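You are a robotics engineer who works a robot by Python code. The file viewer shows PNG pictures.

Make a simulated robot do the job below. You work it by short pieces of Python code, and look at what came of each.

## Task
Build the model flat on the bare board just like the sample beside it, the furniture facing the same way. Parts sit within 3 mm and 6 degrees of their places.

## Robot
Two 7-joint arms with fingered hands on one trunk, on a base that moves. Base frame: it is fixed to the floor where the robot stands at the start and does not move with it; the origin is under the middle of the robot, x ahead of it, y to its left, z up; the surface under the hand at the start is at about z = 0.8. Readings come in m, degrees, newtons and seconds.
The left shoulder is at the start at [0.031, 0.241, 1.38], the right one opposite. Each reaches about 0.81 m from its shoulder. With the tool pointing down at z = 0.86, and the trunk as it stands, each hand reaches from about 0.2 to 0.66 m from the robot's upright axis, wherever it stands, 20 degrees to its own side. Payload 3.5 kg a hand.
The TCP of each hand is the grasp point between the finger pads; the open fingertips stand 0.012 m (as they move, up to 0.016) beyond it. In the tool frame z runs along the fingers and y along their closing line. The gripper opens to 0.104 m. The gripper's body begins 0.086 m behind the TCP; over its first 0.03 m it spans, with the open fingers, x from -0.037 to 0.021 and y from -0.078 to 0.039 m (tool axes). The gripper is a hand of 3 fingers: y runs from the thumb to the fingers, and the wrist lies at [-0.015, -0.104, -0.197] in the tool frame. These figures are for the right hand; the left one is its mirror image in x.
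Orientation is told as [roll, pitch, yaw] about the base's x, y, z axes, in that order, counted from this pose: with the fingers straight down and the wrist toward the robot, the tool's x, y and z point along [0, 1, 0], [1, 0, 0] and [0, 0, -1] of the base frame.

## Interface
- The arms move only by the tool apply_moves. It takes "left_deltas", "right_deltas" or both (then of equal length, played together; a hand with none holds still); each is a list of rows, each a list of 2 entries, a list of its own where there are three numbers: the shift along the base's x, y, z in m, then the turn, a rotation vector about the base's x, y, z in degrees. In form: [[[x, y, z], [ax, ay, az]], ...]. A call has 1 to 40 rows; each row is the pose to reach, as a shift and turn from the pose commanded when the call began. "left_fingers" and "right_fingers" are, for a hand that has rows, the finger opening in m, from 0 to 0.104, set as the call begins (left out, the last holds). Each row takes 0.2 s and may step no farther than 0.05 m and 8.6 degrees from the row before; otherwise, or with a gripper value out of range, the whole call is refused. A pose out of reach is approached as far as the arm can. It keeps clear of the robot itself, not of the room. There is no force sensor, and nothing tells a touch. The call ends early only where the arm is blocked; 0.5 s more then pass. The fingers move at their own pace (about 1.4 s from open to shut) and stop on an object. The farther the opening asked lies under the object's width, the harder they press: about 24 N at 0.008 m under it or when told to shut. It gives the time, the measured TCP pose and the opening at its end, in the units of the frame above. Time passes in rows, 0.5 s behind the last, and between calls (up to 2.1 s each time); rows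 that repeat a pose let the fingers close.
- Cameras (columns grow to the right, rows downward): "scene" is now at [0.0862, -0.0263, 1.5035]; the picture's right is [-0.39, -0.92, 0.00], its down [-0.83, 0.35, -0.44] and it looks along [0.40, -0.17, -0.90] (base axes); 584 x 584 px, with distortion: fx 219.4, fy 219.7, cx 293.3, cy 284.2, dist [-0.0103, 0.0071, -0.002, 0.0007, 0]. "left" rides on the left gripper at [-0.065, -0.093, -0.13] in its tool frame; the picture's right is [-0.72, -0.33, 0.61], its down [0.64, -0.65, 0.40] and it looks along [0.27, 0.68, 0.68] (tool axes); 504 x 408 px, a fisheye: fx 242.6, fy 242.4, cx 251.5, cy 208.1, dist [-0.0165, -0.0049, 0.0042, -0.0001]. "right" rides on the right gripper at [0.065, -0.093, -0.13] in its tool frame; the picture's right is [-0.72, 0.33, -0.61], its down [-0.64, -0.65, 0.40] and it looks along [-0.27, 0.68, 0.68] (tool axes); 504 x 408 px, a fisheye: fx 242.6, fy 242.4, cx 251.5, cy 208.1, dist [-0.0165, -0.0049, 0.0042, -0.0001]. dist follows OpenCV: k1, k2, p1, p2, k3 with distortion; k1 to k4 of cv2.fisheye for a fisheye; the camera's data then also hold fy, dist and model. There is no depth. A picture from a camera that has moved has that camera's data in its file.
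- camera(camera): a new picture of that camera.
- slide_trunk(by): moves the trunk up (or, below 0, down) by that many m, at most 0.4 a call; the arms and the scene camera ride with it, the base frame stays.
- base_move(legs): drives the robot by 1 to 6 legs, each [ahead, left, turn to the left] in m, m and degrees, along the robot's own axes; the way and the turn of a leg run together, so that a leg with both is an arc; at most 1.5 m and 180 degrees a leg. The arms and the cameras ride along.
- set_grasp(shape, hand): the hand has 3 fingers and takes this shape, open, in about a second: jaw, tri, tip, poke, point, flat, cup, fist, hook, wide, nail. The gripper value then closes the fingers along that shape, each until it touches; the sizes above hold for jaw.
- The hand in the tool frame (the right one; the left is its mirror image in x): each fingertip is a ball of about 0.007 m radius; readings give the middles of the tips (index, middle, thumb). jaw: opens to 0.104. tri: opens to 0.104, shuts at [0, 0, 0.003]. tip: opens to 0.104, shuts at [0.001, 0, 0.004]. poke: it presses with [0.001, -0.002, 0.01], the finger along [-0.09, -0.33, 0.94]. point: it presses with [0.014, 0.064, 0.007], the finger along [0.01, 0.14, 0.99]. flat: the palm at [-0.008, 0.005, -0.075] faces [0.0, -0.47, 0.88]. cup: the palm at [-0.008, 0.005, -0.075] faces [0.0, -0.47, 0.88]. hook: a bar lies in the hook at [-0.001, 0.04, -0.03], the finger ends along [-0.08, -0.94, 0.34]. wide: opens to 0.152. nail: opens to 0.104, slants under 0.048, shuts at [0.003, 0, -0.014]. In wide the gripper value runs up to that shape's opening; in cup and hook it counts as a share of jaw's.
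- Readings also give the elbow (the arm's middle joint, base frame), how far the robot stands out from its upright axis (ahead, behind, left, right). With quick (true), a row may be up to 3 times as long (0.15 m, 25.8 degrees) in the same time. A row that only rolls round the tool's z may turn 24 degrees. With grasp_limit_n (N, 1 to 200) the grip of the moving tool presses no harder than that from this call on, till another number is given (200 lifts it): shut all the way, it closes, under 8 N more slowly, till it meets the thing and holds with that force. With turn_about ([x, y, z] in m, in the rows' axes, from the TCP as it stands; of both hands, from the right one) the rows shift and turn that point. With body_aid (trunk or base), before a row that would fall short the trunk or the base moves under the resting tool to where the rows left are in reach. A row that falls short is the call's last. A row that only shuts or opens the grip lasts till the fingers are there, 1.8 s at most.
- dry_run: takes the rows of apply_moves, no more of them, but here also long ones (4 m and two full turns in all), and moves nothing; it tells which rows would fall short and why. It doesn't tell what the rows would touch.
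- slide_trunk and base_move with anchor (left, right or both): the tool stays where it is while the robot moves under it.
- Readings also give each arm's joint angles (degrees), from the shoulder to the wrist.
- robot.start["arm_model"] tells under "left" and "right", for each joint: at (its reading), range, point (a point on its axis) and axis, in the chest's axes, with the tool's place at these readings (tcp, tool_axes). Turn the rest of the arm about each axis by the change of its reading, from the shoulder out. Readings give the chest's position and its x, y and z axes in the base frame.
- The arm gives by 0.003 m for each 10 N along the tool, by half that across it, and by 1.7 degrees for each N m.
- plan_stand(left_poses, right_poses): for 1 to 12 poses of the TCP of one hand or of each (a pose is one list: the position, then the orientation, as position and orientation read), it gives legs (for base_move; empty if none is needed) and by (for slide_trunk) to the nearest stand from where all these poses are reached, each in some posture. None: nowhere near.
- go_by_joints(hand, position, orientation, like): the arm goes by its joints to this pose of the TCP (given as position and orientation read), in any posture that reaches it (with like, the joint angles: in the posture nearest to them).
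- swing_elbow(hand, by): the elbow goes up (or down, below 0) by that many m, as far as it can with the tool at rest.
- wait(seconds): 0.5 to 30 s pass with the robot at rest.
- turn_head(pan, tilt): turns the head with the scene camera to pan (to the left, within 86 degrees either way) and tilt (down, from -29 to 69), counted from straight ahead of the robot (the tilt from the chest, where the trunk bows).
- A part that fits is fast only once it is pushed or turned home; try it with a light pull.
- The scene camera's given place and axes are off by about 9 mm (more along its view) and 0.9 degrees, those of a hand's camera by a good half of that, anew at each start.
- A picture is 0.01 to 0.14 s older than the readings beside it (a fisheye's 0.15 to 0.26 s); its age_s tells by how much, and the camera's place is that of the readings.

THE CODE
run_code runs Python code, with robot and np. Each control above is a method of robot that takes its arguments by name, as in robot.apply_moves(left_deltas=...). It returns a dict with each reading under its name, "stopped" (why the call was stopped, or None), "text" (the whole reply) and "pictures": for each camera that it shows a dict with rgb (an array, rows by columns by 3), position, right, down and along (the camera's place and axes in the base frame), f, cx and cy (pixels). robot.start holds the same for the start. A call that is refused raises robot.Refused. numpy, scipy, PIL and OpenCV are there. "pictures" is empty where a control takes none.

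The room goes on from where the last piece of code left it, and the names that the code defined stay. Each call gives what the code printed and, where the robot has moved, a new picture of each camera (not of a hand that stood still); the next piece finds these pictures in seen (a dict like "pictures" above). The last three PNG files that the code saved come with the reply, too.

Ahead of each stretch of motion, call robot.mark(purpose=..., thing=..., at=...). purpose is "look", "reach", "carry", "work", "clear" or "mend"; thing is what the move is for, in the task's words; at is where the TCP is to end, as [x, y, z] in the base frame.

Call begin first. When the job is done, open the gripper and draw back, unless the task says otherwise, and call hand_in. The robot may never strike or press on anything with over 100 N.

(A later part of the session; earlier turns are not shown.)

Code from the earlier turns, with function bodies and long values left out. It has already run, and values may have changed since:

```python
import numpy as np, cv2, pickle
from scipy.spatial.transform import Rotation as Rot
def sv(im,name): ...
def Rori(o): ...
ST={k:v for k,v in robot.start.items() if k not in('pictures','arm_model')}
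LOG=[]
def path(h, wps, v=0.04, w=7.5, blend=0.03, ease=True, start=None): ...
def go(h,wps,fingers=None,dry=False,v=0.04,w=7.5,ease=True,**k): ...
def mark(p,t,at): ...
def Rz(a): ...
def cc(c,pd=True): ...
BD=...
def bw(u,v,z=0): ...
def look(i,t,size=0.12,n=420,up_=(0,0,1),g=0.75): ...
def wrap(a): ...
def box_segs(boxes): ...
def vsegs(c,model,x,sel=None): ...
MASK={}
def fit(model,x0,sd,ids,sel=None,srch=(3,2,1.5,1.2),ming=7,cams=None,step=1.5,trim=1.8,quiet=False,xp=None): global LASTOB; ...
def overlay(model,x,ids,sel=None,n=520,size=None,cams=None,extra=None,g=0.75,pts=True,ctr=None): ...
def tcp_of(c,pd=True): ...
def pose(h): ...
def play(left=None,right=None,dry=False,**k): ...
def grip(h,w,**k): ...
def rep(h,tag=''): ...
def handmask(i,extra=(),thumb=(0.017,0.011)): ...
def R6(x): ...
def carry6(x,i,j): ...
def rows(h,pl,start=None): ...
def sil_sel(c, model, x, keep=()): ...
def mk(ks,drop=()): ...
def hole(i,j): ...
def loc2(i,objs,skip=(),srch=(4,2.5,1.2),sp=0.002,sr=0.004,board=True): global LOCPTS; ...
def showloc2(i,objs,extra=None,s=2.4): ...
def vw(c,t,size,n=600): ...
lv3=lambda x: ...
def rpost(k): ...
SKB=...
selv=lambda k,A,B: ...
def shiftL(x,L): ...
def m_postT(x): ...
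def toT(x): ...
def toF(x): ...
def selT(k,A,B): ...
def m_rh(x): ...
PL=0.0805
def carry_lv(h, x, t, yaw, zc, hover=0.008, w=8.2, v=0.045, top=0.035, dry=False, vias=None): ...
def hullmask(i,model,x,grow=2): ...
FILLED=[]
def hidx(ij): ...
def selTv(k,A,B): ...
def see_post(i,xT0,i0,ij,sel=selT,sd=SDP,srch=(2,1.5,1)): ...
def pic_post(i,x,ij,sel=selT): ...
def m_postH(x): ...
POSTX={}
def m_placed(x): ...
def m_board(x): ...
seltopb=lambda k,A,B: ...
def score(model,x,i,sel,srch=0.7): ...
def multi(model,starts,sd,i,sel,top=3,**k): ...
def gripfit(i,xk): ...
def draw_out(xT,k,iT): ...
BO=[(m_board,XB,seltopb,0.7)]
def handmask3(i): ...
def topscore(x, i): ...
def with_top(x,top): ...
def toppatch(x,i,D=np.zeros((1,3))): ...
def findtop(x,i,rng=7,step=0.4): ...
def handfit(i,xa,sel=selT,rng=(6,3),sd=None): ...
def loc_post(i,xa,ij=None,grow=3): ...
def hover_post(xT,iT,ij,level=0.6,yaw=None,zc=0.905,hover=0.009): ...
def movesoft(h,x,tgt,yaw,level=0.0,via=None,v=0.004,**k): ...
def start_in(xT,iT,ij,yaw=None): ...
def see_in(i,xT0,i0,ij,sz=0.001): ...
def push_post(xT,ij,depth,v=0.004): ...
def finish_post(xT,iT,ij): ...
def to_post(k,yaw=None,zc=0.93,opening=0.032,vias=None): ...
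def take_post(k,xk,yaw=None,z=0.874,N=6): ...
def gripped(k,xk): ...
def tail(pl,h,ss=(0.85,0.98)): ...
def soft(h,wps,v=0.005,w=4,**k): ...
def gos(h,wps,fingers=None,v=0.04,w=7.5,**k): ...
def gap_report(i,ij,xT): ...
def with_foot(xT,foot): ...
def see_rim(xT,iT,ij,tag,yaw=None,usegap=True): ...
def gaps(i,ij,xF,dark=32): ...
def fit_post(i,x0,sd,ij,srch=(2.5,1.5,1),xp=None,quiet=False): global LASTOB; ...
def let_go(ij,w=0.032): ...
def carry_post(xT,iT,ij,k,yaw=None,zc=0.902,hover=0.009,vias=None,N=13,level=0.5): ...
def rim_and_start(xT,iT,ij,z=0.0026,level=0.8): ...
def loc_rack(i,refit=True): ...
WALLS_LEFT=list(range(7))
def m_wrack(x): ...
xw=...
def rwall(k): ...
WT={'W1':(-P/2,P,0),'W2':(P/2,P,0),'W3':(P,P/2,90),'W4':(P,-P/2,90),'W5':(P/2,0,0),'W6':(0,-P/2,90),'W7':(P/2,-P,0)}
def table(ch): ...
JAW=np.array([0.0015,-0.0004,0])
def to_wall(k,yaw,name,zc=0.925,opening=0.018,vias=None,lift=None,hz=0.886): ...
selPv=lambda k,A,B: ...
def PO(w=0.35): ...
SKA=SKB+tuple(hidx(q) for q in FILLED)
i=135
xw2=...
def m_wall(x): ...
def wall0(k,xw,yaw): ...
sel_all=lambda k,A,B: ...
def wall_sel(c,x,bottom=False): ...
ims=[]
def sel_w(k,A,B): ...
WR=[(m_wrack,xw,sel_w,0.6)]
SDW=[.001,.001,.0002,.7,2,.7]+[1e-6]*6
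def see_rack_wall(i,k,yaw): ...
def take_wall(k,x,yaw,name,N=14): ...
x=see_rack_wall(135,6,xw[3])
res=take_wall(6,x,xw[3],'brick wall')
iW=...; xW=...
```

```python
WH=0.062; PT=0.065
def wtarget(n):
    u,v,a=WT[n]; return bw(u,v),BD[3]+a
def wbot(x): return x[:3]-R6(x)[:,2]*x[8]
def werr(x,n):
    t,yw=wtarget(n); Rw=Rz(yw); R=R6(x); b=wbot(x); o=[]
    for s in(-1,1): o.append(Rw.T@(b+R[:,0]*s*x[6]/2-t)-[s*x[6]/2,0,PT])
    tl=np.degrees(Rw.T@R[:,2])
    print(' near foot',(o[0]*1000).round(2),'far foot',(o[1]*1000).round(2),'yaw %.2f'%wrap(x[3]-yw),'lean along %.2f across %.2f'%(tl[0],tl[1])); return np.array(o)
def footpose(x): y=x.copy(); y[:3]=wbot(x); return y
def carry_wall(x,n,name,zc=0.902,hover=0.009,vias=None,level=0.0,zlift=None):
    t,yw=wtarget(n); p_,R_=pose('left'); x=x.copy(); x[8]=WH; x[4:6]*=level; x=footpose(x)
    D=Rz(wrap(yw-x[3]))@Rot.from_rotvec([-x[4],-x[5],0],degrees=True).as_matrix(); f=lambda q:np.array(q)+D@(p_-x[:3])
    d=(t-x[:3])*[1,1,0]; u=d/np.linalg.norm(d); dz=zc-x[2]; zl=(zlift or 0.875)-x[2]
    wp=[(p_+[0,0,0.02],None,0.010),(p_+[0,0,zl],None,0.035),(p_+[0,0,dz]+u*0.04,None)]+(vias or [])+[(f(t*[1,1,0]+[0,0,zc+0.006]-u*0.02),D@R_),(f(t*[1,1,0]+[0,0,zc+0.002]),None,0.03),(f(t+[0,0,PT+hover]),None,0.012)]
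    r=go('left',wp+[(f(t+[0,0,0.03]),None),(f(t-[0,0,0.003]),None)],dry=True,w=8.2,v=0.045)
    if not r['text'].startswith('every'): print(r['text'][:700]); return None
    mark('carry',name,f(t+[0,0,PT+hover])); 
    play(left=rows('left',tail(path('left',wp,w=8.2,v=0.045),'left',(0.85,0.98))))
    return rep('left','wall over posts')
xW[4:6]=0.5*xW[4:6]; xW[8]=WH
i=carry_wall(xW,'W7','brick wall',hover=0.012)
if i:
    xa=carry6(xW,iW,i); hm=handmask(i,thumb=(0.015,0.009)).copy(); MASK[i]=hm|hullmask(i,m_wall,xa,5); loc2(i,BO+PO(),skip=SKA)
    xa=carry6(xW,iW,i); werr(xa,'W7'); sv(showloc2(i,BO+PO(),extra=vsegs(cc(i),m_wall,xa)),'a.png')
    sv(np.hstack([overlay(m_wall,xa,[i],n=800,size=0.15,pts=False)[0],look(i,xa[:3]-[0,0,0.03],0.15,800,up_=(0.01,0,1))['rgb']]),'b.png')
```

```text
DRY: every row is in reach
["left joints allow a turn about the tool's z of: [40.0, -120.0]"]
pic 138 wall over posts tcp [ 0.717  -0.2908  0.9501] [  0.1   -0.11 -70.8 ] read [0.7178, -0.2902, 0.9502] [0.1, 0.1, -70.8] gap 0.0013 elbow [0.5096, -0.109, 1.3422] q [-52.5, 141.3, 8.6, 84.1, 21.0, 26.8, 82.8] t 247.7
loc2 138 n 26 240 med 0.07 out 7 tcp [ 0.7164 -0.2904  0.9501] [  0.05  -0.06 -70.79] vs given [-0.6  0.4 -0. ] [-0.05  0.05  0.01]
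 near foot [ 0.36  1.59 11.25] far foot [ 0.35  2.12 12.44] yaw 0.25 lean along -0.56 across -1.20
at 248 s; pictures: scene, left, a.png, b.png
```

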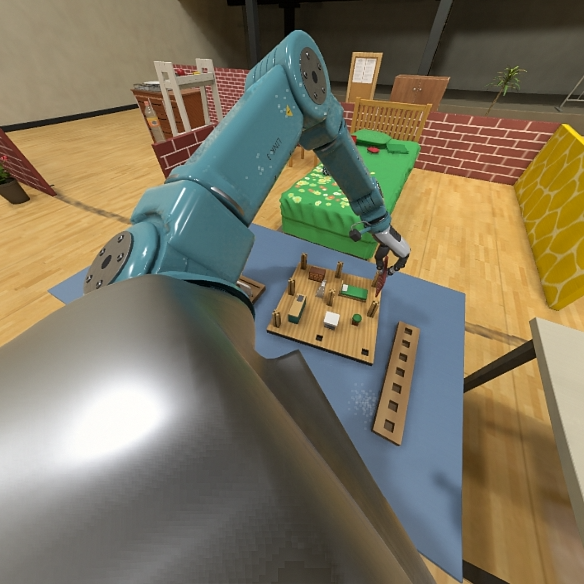

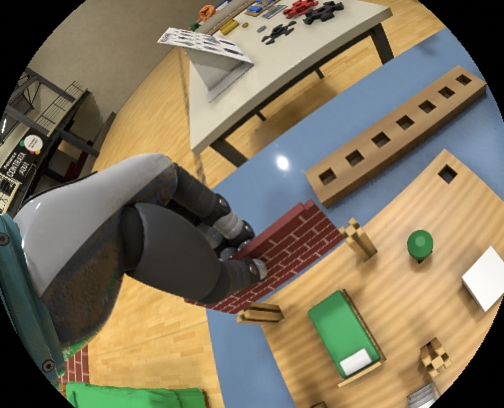

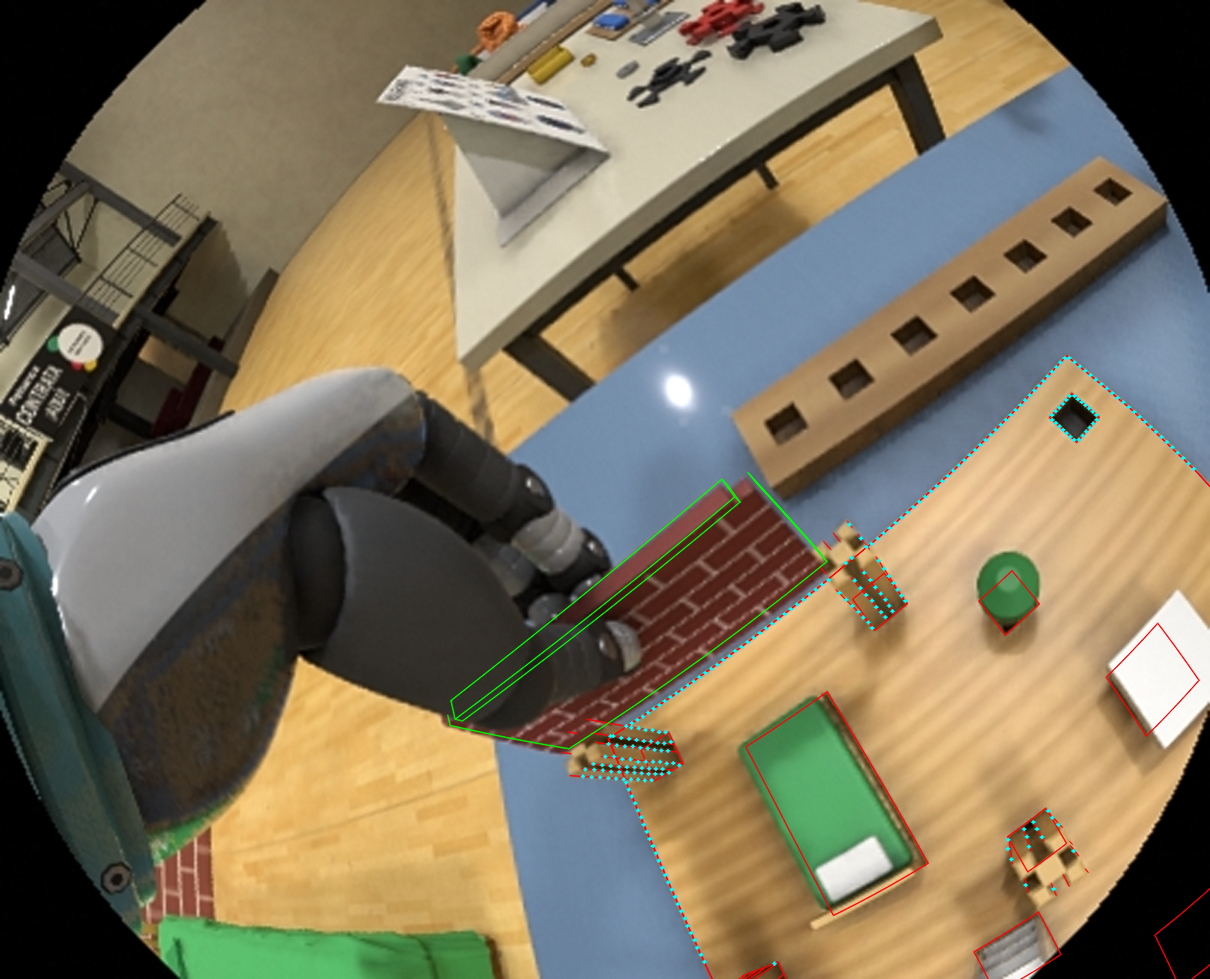

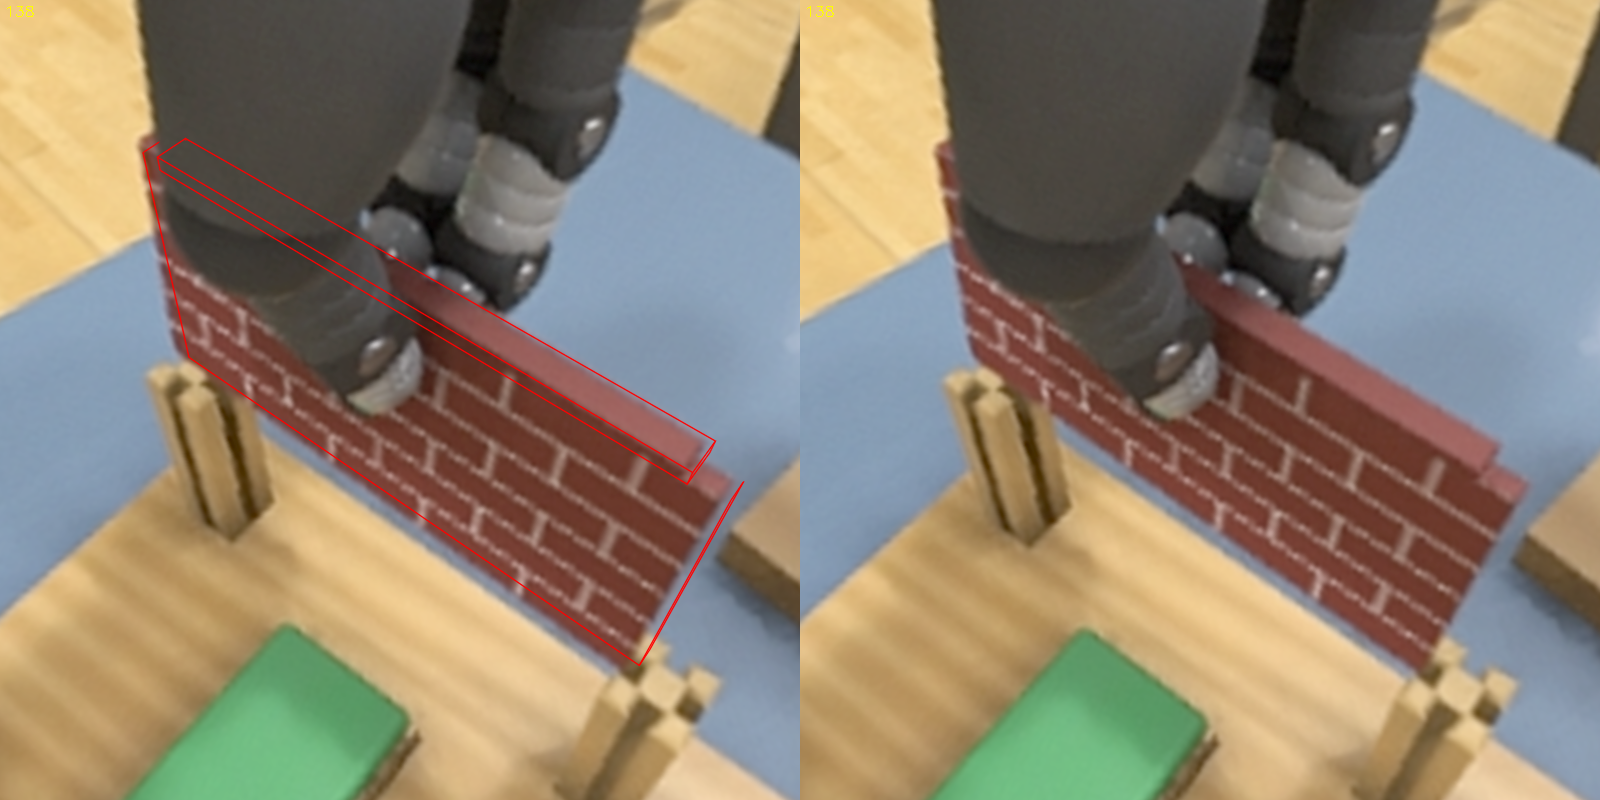

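```python
def greymask(i):
    m=handmask(i,thumb=(0.015,0.009)); im=cv2.GaussianBlur(LOG[i]['rgb'],(0,0),0.6).astype(float); mx=im.max(2); ch=mx-im.min(2)
    g=((ch<0.25*mx+4)&(m>0)).astype(np.uint8); g=cv2.morphologyEx(g,cv2.MORPH_OPEN,np.ones((3,3),np.uint8)); g=cv2.morphologyEx(g,cv2.MORPH_CLOSE,np.ones((3,3),np.uint8))
    g|=cv2.erode(m,np.ones((33,33),np.uint8)); return g
JM=cv2.dilate(greymask(138)|greymask(137),cv2.getStructuringElement(cv2.MORPH_ELLIPSE,(5,5)))
MASK[138]=JM.copy()
def wall_fit(i,xa,bottom=True,sd=(.002,.002,.0004,1.5,3,1.5),sH=1e-6,srch=(4,3,2,1.2,1),quiet=True,xp=None):
    s=wall_sel(cc(i),xa,bottom); x=fit(m_wall,xa,list(sd)+[1e-6,1e-6,sH,1e-6,1e-6,1e-6],[i],sel=s,srch=srch,trim=1.2,step=1,ming=6,quiet=quiet,xp=xp)
    p_,R_=tcp_of(i); print(' top in tool',(R_.T@(x[:3]-p_)*1000).round(1),'axis',np.degrees(R_.T@R6(x)[:,2])[:2].round(1),'H',x[8].round(4)); return x,s
x0=xa.copy(); x0[:3]+=R6(xa)[:,0]*0.002
x,s=wall_fit(138,x0,sH=0.002,quiet=False); werr(x,'W7')
sv(np.hstack([overlay(m_wall,x,[138],sel=s,n=900,size=0.15)[0],cv2.resize((LOG[138]['rgb']*(1-0.6*JM[...,None]))[170:350,170:350].astype(np.uint8),(900,900),interpolation=cv2.INTER_NEAREST)]),'b.png')
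```

```text
fit [ 0.7196 -0.2917  0.9592 18.7253  5.3236  0.2812  0.1203  0.004   0.0597  0.108   0.007   0.003 ] 
 sd [0.0001 0.0002 0.0003 0.1009 0.293  0.2119 0.     0.     0.0005 0.     0.     0.    ] [(138, 297, 0.1)]
 top in tool [ 2.6  2.2 -9.1] axis [-1.4  5.2] H 0.0597
 near foot [ 2.32  5.32 12.5 ] far foot [ 2.28  4.4  15.52] yaw -0.37 lean along -1.47 across -5.12
at 248 s; pictures: b.png
```

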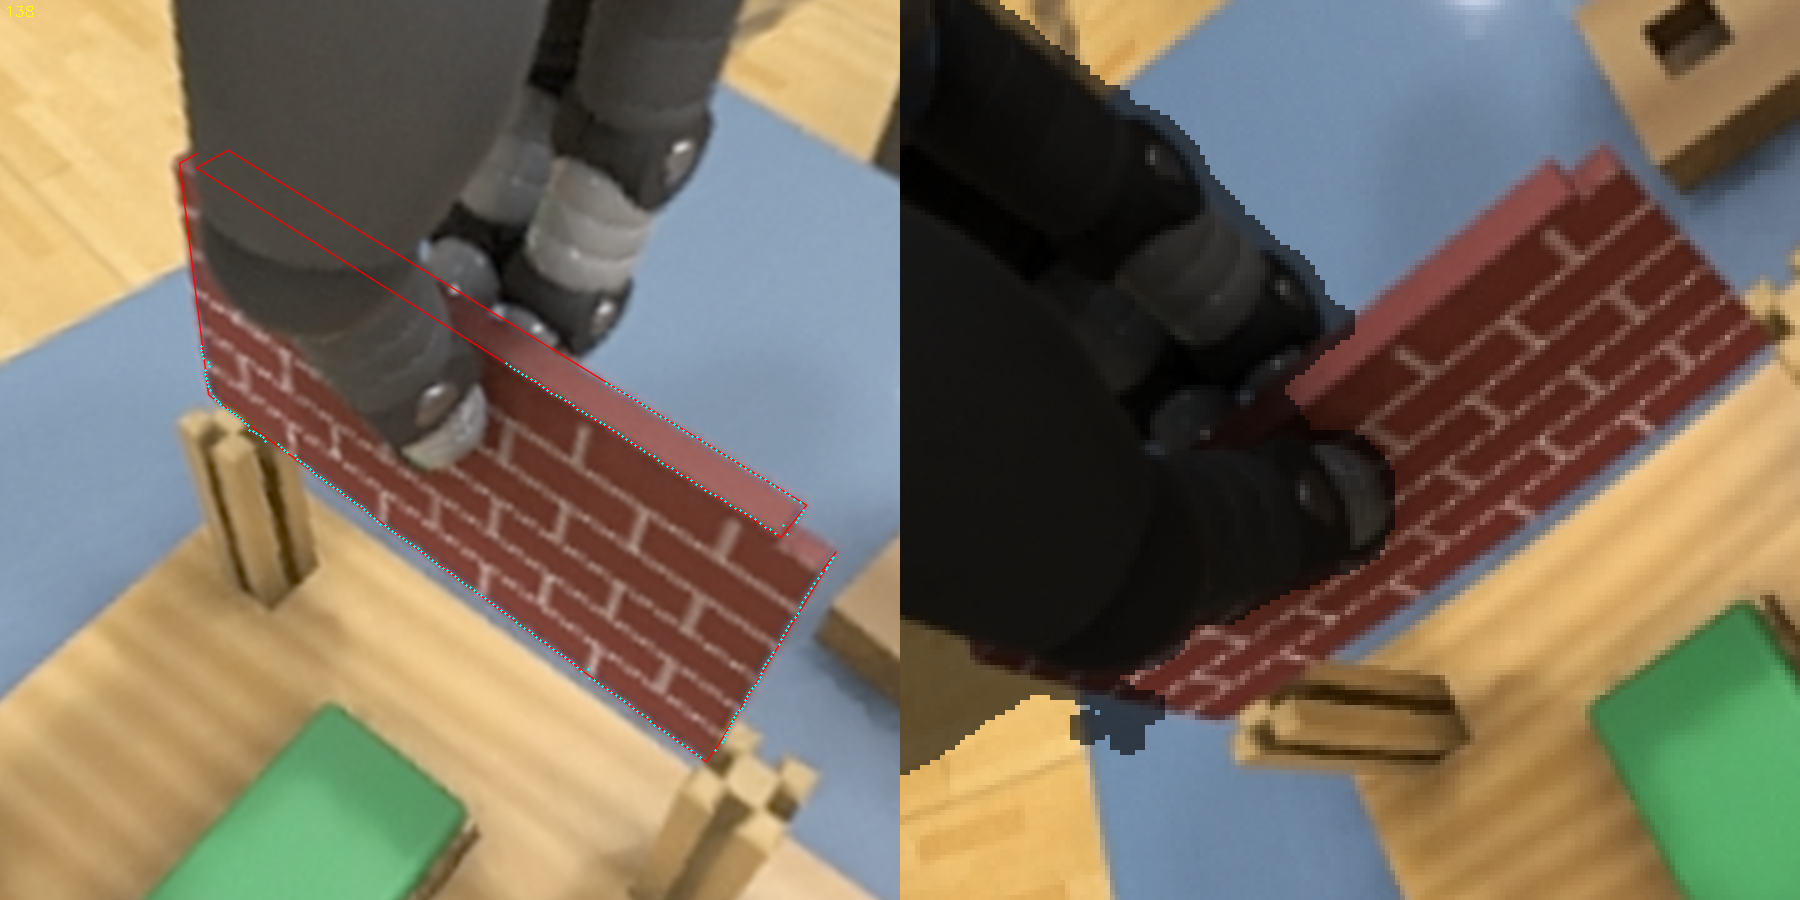

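```python
pl=np.array([(168,296),(185,298.5),(196,303),(208,305),(218,304),(218,330),(168,330)]); JM2=JM.copy(); cv2.fillPoly(JM2,[pl.round().astype(np.int32)],0); JM=JM2; MASK[138]=JM.copy()
x,s=wall_fit(138,x,sH=0.003,quiet=False,srch=(1.5,1.2,1)); werr(x,'W7')
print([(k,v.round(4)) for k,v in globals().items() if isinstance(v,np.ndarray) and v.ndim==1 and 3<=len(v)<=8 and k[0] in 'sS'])
print([(c['id'],c['cam'],c['tag'],c['position'].round(2).tolist()) for c in LOG[19:47] if c['cam']=='left'])
ims=[look(j,[0.55,0.42,0.84],0.5,600,g=0.8)['rgb'] for j in (3,6,19)]
sv(np.hstack(ims),'b.png')
```

```text
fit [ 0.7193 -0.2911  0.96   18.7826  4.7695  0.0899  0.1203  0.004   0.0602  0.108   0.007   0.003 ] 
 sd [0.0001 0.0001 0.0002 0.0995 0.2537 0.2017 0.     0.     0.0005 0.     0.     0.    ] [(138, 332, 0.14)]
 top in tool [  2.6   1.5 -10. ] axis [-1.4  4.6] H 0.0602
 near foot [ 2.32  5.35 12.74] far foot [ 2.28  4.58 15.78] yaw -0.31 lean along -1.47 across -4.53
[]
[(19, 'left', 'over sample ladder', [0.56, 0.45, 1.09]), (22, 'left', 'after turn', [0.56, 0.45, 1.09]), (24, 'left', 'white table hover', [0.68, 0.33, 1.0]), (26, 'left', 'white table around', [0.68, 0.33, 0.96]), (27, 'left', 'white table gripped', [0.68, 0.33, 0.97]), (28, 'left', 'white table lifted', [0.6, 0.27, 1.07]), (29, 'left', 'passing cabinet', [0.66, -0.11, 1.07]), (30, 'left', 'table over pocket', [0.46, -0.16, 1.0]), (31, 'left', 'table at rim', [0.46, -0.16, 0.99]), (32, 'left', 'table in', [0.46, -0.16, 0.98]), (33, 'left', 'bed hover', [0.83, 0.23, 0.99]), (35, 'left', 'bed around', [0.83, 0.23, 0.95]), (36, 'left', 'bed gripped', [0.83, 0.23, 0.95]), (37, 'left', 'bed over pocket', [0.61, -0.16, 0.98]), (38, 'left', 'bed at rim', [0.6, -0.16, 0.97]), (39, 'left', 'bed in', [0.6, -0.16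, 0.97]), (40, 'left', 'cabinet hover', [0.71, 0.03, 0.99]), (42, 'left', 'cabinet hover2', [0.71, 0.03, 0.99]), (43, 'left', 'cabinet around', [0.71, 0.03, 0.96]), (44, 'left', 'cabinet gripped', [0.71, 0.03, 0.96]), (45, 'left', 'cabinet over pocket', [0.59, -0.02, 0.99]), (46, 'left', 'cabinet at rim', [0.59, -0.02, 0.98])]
at 248 s; pictures: b.png
```

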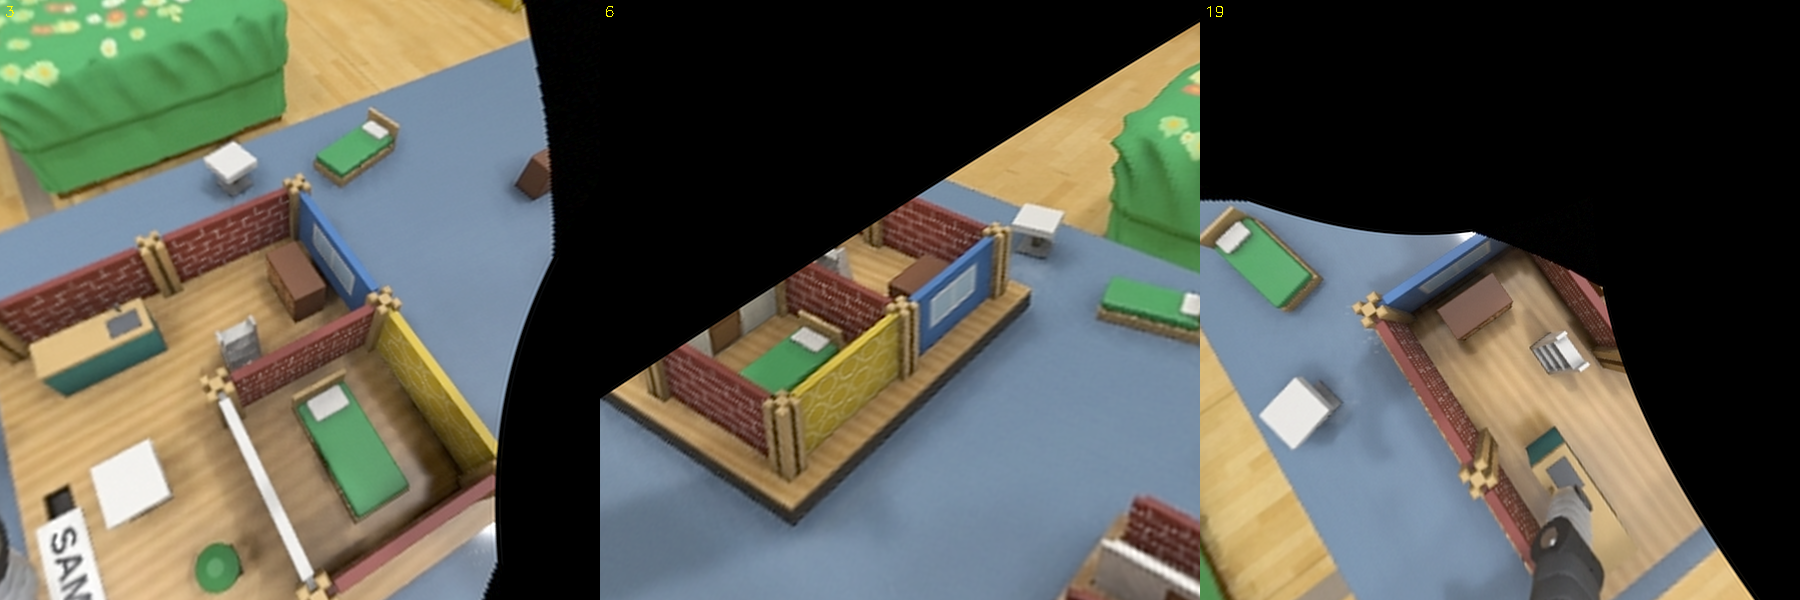

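```python
WH=0.060
ENDS={'W1':((-1,1),(0,1)),'W2':((0,1),(1,1)),'W3':((1,0),(1,1)),'W4':((1,-1),(1,0)),'W5':((0,0),(1,0)),'W6':((0,-1),(0,0)),'W7':((0,-1),(1,-1))}
WPL={}
def scene_mask(i,xwall=None,grow=3):
    m=JM.copy()
    if xwall is not None: m|=hullmask(i,m_wall,xwall,grow)
    return m
def post_tops(i,n,xwall):
    t,yw=wtarget(n); MASK[i]=scene_mask(i,xwall,1); o=[]
    for q in ENDS[n]:
        x0=POSTX[q].copy(); y=fit(m_postH,x0,[.001,.001,1e-5,1,.6,.6]+[1e-6]*4,[i],sel=selTv,srch=(1.5,1,1),ming=4,trim=1.2,step=1,quiet=True); o.append(Rz(-yw)@(y[:3]-x0[:3]))
    MASK[i]=JM.copy(); print(' post tops off',(np.array(o)[:,:2]*1000).round(2).tolist()); return np.array(o)
x[8]=WH; xW,s=wall_fit(138,x,srch=(1.5,1.2,1)); iW=138; werr(xW,'W7'); pt=post_tops(138,'W7',xW)
def loc_wall(i,xa,grow=3):
    MASK[i]=scene_mask(i,xa,grow); loc2(i,BO+PO(),skip=SKA); MASK[i]=JM.copy()
def see_wall(xW,iW,n,tag,bottom=True,sd=(.001,.001,.0003,1,1.5,1),srch=(2,1.5,1)):
    i=rep('left',tag); loc_wall(i,carry6(xW,iW,i)); xa=carry6(xW,iW,i); werr(xa,n)
    x,s=wall_fit(i,xa,bottom=bottom,sd=sd,srch=srch); e=werr(x,n); return i,x,e,s
def pic_wall(i,x,n,s,name='b.png'):
    ims=overlay(m_wall,x,[i],sel=s,n=600,size=0.15); ob=dict(LASTOB)
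    for q in ENDS[n]: ims.append(look(i,hole(*q)+[0,0,0.066],0.045,600,up_=(0.01,0,1))['rgb'])
    sv(np.hstack(ims),name)
n='W7'; t,yw=wtarget(n)
mark('carry','brick wall',t+[0,0,PT+0.053])
movesoft('left',footpose(xW),t+[0,0,PT+0.0025],yw,level=1,v=0.006,w=3)
iW,xW,e,s=see_wall(xW,iW,n,'wall at posts'); pic_wall(iW,xW,n,s)
```

```text
top in tool [  2.6   1.4 -10.2] axis [-1.3  4.6] H 0.06
 near foot [ 2.22  5.67 13.32] far foot [ 2.19  4.66 16.08] yaw -0.43 lean along -1.35 across -4.57
 post tops off [[-0.03, -0.62], [0.66, -0.39]]
["left joints allow a turn about the tool's z of: [30.0, -130.0]"]
pic 139 wall at posts tcp [ 0.7155 -0.2931  0.9394] [ -1.33  -4.59 -70.38] read [0.7167, -0.2924, 0.9385] [-1.4, -4.4, -70.2] gap 0.0013 elbow [0.5104, -0.0878, 1.3209] q [-56.1, 136.0, 13.3, 83.4, 22.0, 27.0, 78.5] t 249.0
loc2 139 n 26 254 med 0.08 out 6 tcp [ 0.7163 -0.2918  0.9381] [ -1.43  -4.56 -70.29] vs given [ 0.8  1.3 -1.3] [-0.11  0.03  0.09]
 near foot [0.4  0.05 2.64] far foot [0.4  0.06 2.39] yaw 0.00 lean along 0.12 across -0.08
 top in tool [  2.7   1.4 -10.3] axis [-1.2  4.8] H 0.06
 near foot [0.37 0.32 2.8 ] far foot [0.37 0.06 2.38] yaw -0.13 lean along 0.20 across -0.21
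at 249 s; pictures: scene, left, b.png
```

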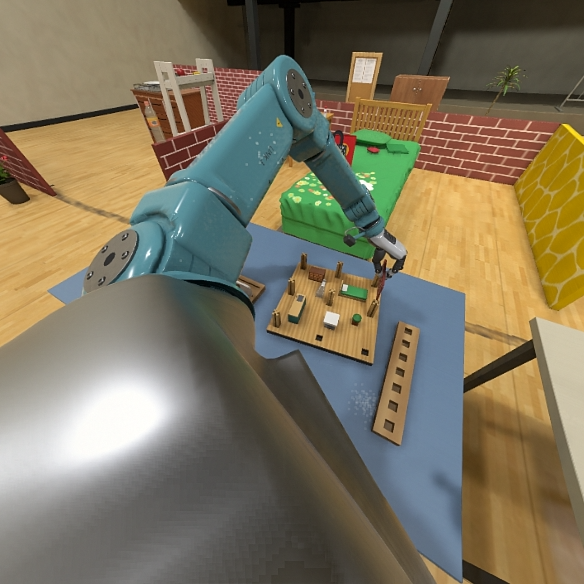

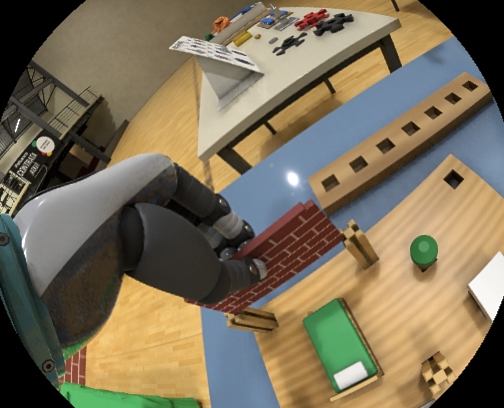

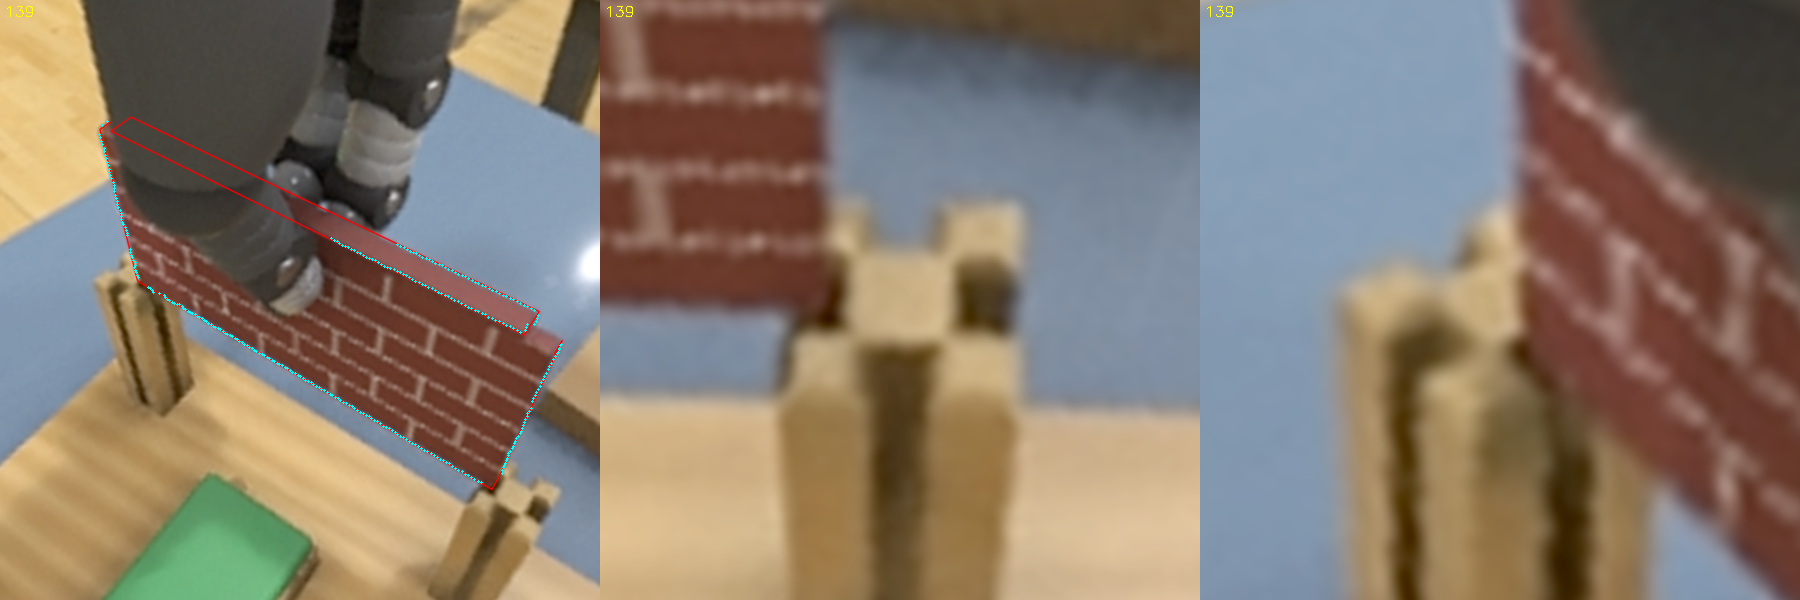

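```python
def wall_down(xW,n,z,v=0.003,level=0.0,off=(0,0),name='wall'):
    t,yw=wtarget(n); xF=footpose(xW); z0=xF[2]-t[2]; o=Rz(yw)@np.r_[off,0]
    mark('work',name,t+[0,0,z+0.052])
    movesoft('left',xF,t+o+[0,0,z],yw,level=level,via=[t+o+[0,0,z0-min(0.0012,0.3*(z0-z))]],v=v)
wall_down(xW,n,PT-0.006,off=(0.0002,-0.0003),name='brick wall')
iW,xW,e,s=see_wall(xW,iW,n,'wall started'); pic_wall(iW,xW,n,s)
```

```text
["left joints allow a turn about the tool's z of: [30.0, -120.0]"]
pic 140 wall started tcp [ 0.7169 -0.2914  0.9287] [ -1.48  -4.69 -70.31] read [0.7169, -0.2924, 0.9306] [-1.4, -4.4, -70.2] gap 0.0009 elbow [0.5145, -0.0888, 1.3134] q [-58.2, 135.8, 14.5, 82.3, 22.3, 26.8, 77.6] t 250.2
loc2 140 n 26 256 med 0.08 out 6 tcp [ 0.7159 -0.2918  0.9297] [ -1.42  -4.74 -70.29] vs given [-0.9 -0.4  1. ] [ 0.06 -0.06  0.03]
 near foot [ 0.03  0.25 -5.59] far foot [ 0.02 -0.01 -5.98] yaw -0.12 lean along 0.19 across -0.02
 top in tool [  2.8   1.4 -10.1] axis [-1.8  5. ] H 0.06
 near foot [ 0.76  0.93 -6.37] far foot [ 0.75 -0.19 -5.64] yaw -0.53 lean along -0.35 across -0.28
at 250 s; pictures: scene, left, b.png
```

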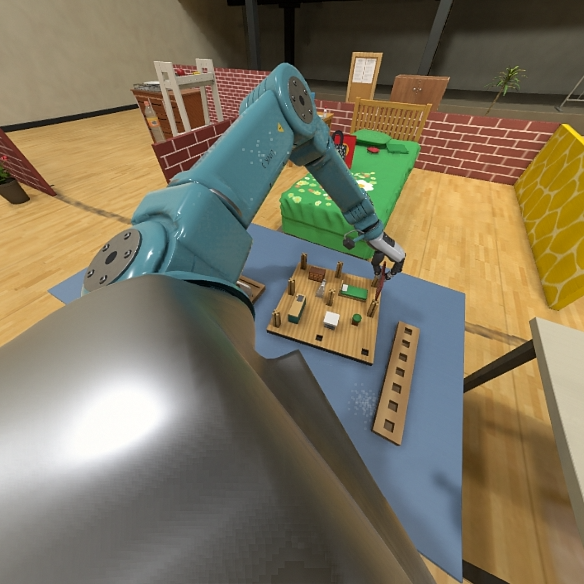

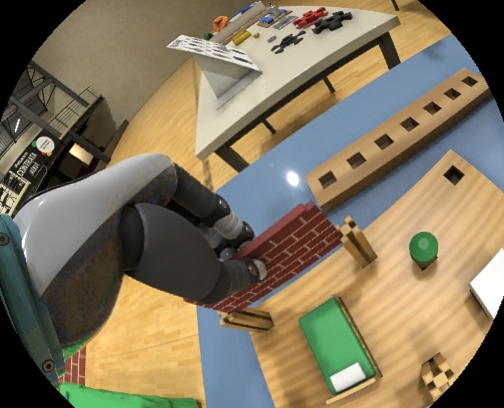

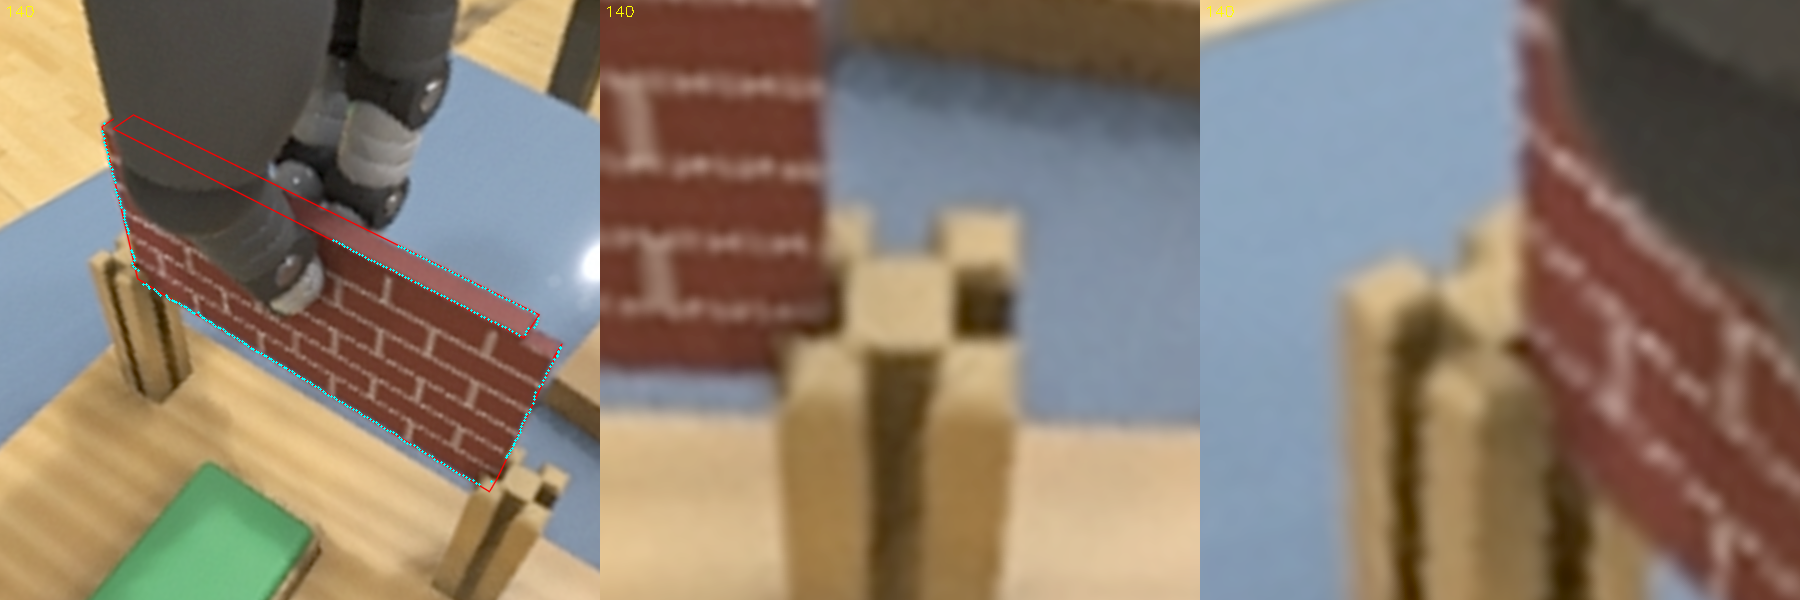

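```python
def wall_slide(xW,n,z,name,v=0.009,lev=0.5):
    t,yw=wtarget(n); xF=footpose(xW); p_,R_=pose('left'); Rw=Rz(yw)
    # keep the gripped middle on the groove line; go straight down
    g=xW[:3]-R6(xW)[:,2]*0.012; e=Rw.T@(g-t); d=Rw@np.array([-e[0]*0.7,-e[1]*0.7,0])+[0,0,t[2]+z-xF[2]]
    D=Rot.from_rotvec(-lev*np.r_[xW[4:6],0],degrees=True).as_matrix()
    mark('work',name,p_+d); soft('left',[(p_+d*[0.6,0.6,0.5],D@R_),(p_+d,None)],v=v)
wall_slide(xW,n,0.022,'brick wall')
iW,xW,e,s=see_wall(xW,iW,n,'wall half way'); pic_wall(iW,xW,n,s)
```

```text
["left joints allow a turn about the tool's z of: [10.0, -100.0]"]
pic 141 wall half way tcp [ 0.7162 -0.2917  0.893 ] [ -1.42  -4.6  -70.29] read [0.7165, -0.2941, 0.8947] [-1.4, -4.4, -70.2] gap 0.0005 elbow [0.5209, -0.0881, 1.2863] q [-66.1, 135.2, 19.4, 78.8, 23.5, 25.7, 73.9] t 251.8
loc2 141 n 30 230 med 0.12 out 13 tcp [ 0.7155 -0.2921  0.8936] [ -1.41  -4.81 -70.22] vs given [-0.7 -0.4  0.6] [ 0.01 -0.21  0.07]
 near foot [  0.29   0.69 -42.46] far foot [  0.28  -0.29 -41.71] yaw -0.47 lean along -0.36 across -0.22
 top in tool [ 3.1  1.4 -9.9] axis [-3.1  5.8] H 0.06
 near foot [  1.9    1.97 -43.95] far foot [  1.83   0.14 -40.48] yaw -0.86 lean along -1.67 across -1.03
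at 252 s; pictures: scene, left, b.png
```

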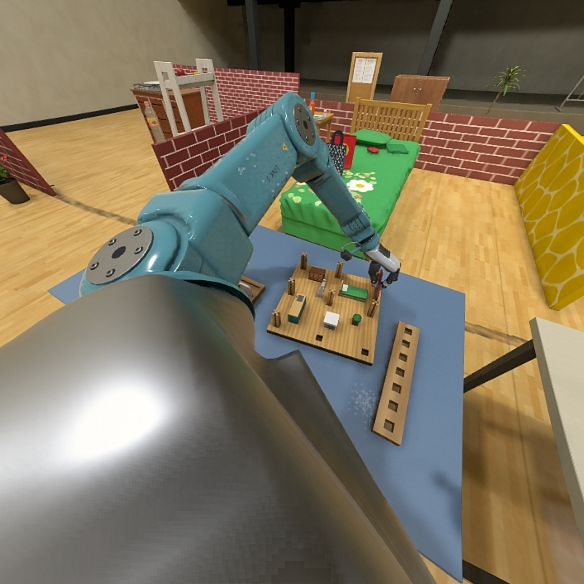

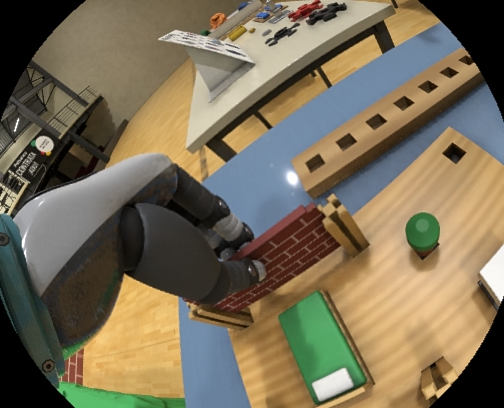

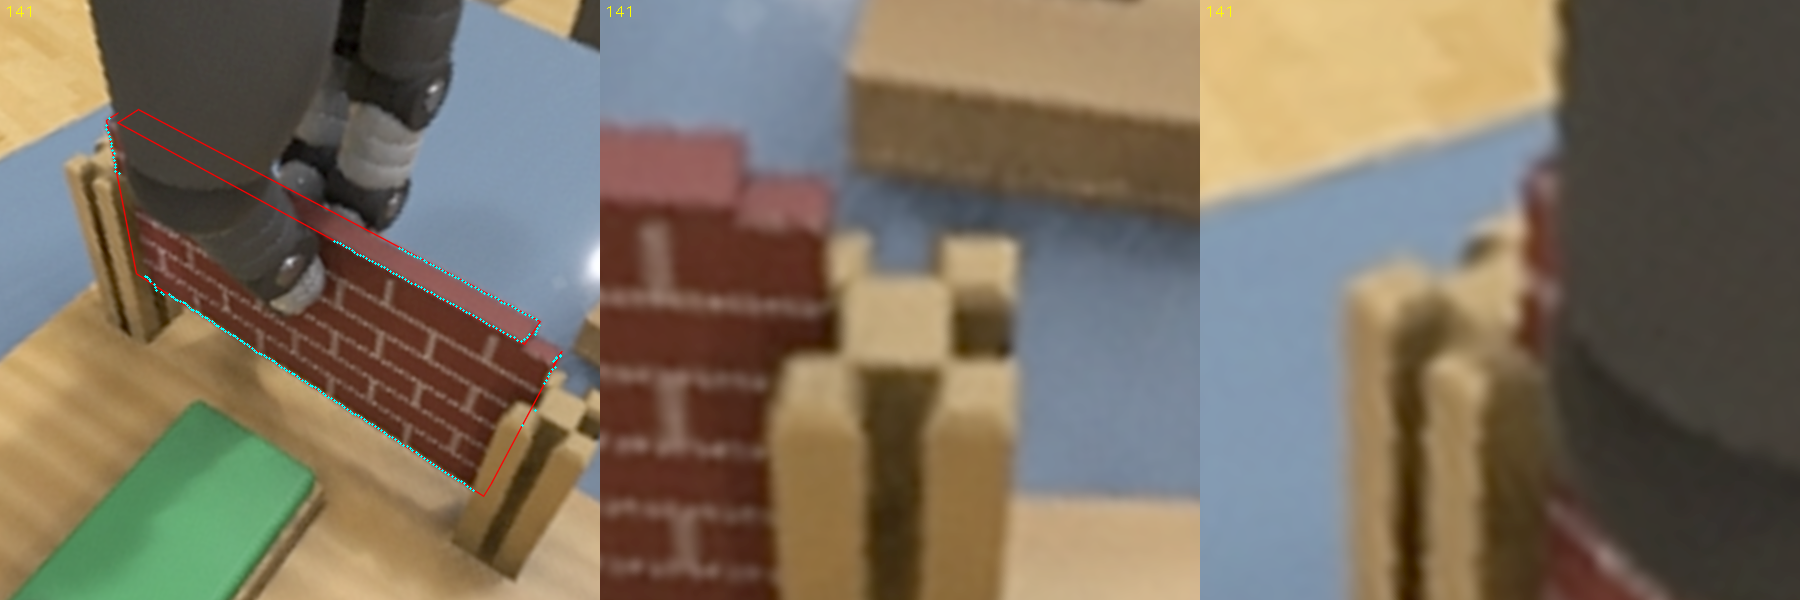

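```python
def wall_nom(n): t,yw=wtarget(n); return np.r_[t+[0,0,WH],yw,0,0,0.1203,0.004,WH,0.108,0.007,0.003]
def cap_sel(k,A,B): return k>=12 and min(A[2],B[2])>-0.001
def check_wall(i,n):
    x0=wall_nom(n); MASK[i]=handmask(i,thumb=(0.015,0.009)).copy()|hullmask(i,m_wall,x0,2); loc2(i,BO+PO(),skip=SKA); handmask(i,thumb=(0.015,0.009))
    s0=wall_sel(cc(i),x0,True); s=lambda k,A,B:s0(k,A,B) and abs(A[2]-B[2])<0.01 and not(k<12 and abs(A[1]-B[1])>0.001)
    x=fit(m_wall,x0,[.0005,.0005,.002,.3,.3,.3]+[1e-6]*6,[i],sel=s,srch=(2,1.5,1),trim=2,step=1,ming=6,quiet=True)
    print(' wall top off (along, across, up)',(Rz(-x0[3])@(x[:3]-x0[:3])*1000).round(2)); return x,s
def wall_home(xW,iW,n,name):
    wall_slide(xW,n,-0.0018,name,v=0.008,lev=0)
    i=rep('left','wall home'); loc_wall(i,carry6(xW,iW,i)); xa=carry6(xW,iW,i); print(' top above board (carried) %.1f'%((xa[2]-BD[2])*1000))
    x,s=wall_fit(i,xa,sd=(.001,.001,.001,.5,.5,.5),srch=(2,1.5,1)); print(' top above board (fit) %.1f'%((x[2]-BD[2])*1000))
    if max(x[2],xa[2])-BD[2]>WH+0.002: pic_wall(i,x,n,s); return False
    mark('clear',name,pose('left')[0]+[0,0,0.04]); grip('left',0.018)
    i=rep('left','wall free'); x,s=check_wall(i,n); pic_wall(i,x,n,s); WPL[n]=wall_nom(n); return abs(x[2]-BD[2]-WH)<0.002
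ok=wall_home(xW,iW,n,'brick wall'); print(ok)
```

```text
['left hand out of reach, approached as far as the arm can: row 4 (row 4: joint 1, 2 at its end (1 is at the shoulder); short by 0.005 m and 0.0 degrees)', "left joints allow a turn about the tool's z of: [0.0, -20.0]"]
pic 142 wall home tcp [ 0.7144 -0.2933  0.8742] [ -1.46  -4.61 -70.28] read [0.7139, -0.2924, 0.8747] [-1.4, -4.5, -70.2] gap 0.0006 elbow [0.5329, -0.1399, 1.2896] q [-67.3, 146.5, 4.0, 76.6, 57.0, 33.7, 52.0] t 253.0
loc2 142 n 28 211 med 0.08 out 12 tcp [ 0.7143 -0.2926  0.8748] [ -1.48  -4.73 -70.22] vs given [-0.1  0.8  0.6] [-0.01 -0.12  0.06]
 top above board (carried) 63.9
 top in tool [ 2.4  2.1 -8.4] axis [-2.4  5.6] H 0.06
 top above board (fit) 62.5
False
at 253 s; pictures: scene, left, b.png
```

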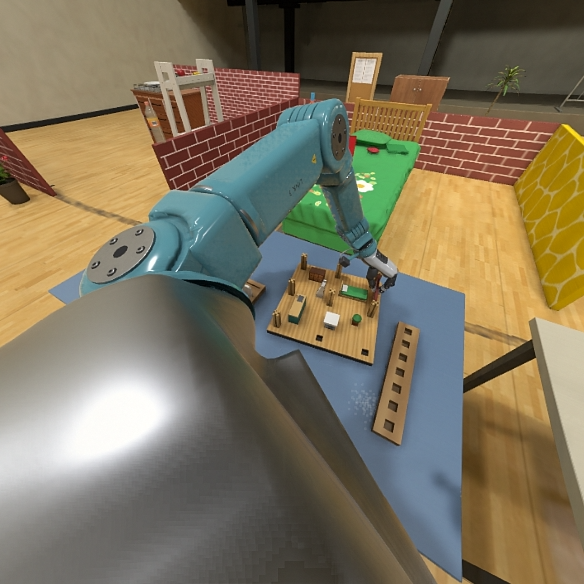

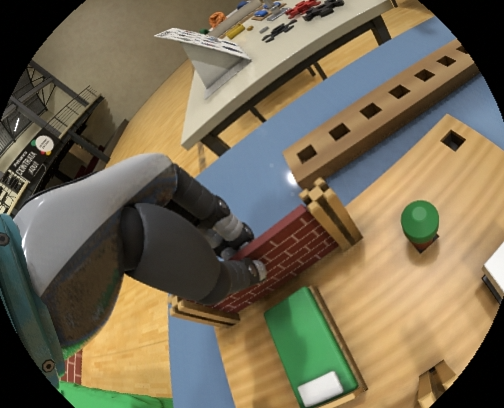

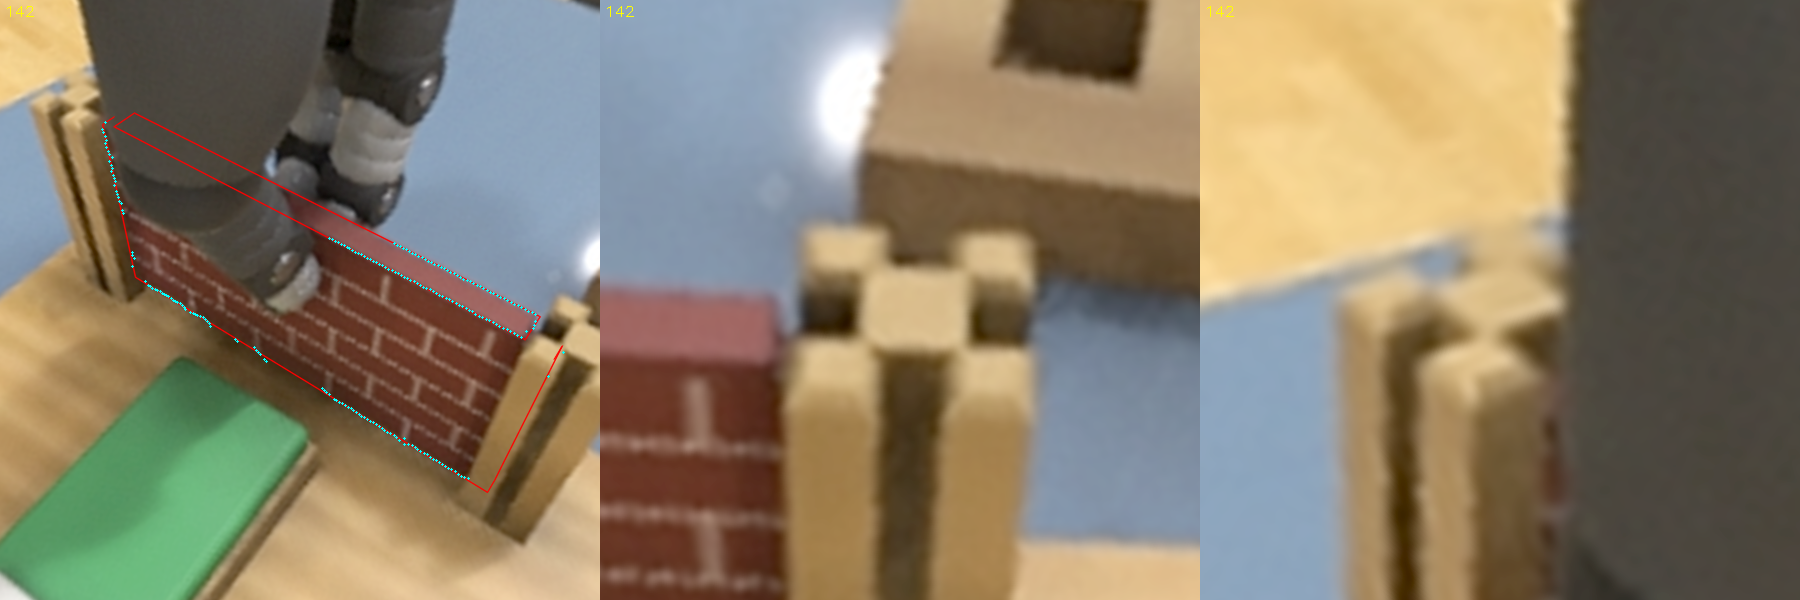

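```python
mark('clear','brick wall',pose('left')[0]+[0,0,0.04]); grip('left',0.018)
i=rep('left','wall free'); x,s=check_wall(i,n); pic_wall(i,x,n,s); WPL[n]=wall_nom(n)
p_,R_=pose('left'); g=rwall(5)*[1,1,0]; d=(g-p_)*[1,1,0]; u=d/np.linalg.norm(d)
wp=[(p_*[1,1,0]+[0,0,0.904],None,0.02),(p_*[1,1,0]+[0,0,0.925]+u*0.03,None),(g+[0,0,0.92]-u*0.035,[0,0,10]),(g+[0,0,0.886],None),(g+[0,0,0.858],None)]
r=go('left',wp,dry=True,w=8.2,v=0.045); print(r['text'][:1500]); print([k for k in r])
```

```text
["left joints allow a turn about the tool's z of: [0.0, -20.0]"]
pic 143 wall free tcp [ 0.7145 -0.2935  0.8742] [ -1.49  -4.57 -70.31] read [0.714, -0.2925, 0.8747] [-1.5, -4.6, -70.2] gap 0.0171 elbow [0.5329, -0.1399, 1.2896] q [-67.3, 146.4, 4.0, 76.5, 56.8, 33.7, 52.1] t 254.3
loc2 143 n 28 170 med 0.08 out 12 tcp [ 0.7141 -0.2923  0.8744] [ -1.53  -4.65 -70.25] vs given [-0.3  1.2  0.2] [-0.04 -0.08  0.05]
 wall top off (along, across, up) [-0.06 -0.13  0.39]
DRY: every row is in reach
every row is in reach
left fingertips at the last pose, as now bent (base frame): [[0.486, 0.083, 0.854], [0.483, 0.1, 0.854], [0.453, 0.083, 0.855]]
['stopped', 'text', 'every row is in reach', 'left fingertips at the last pose, as now bent (base frame)', 'pictures']
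at 254 s; pictures: scene, left, b.png
```

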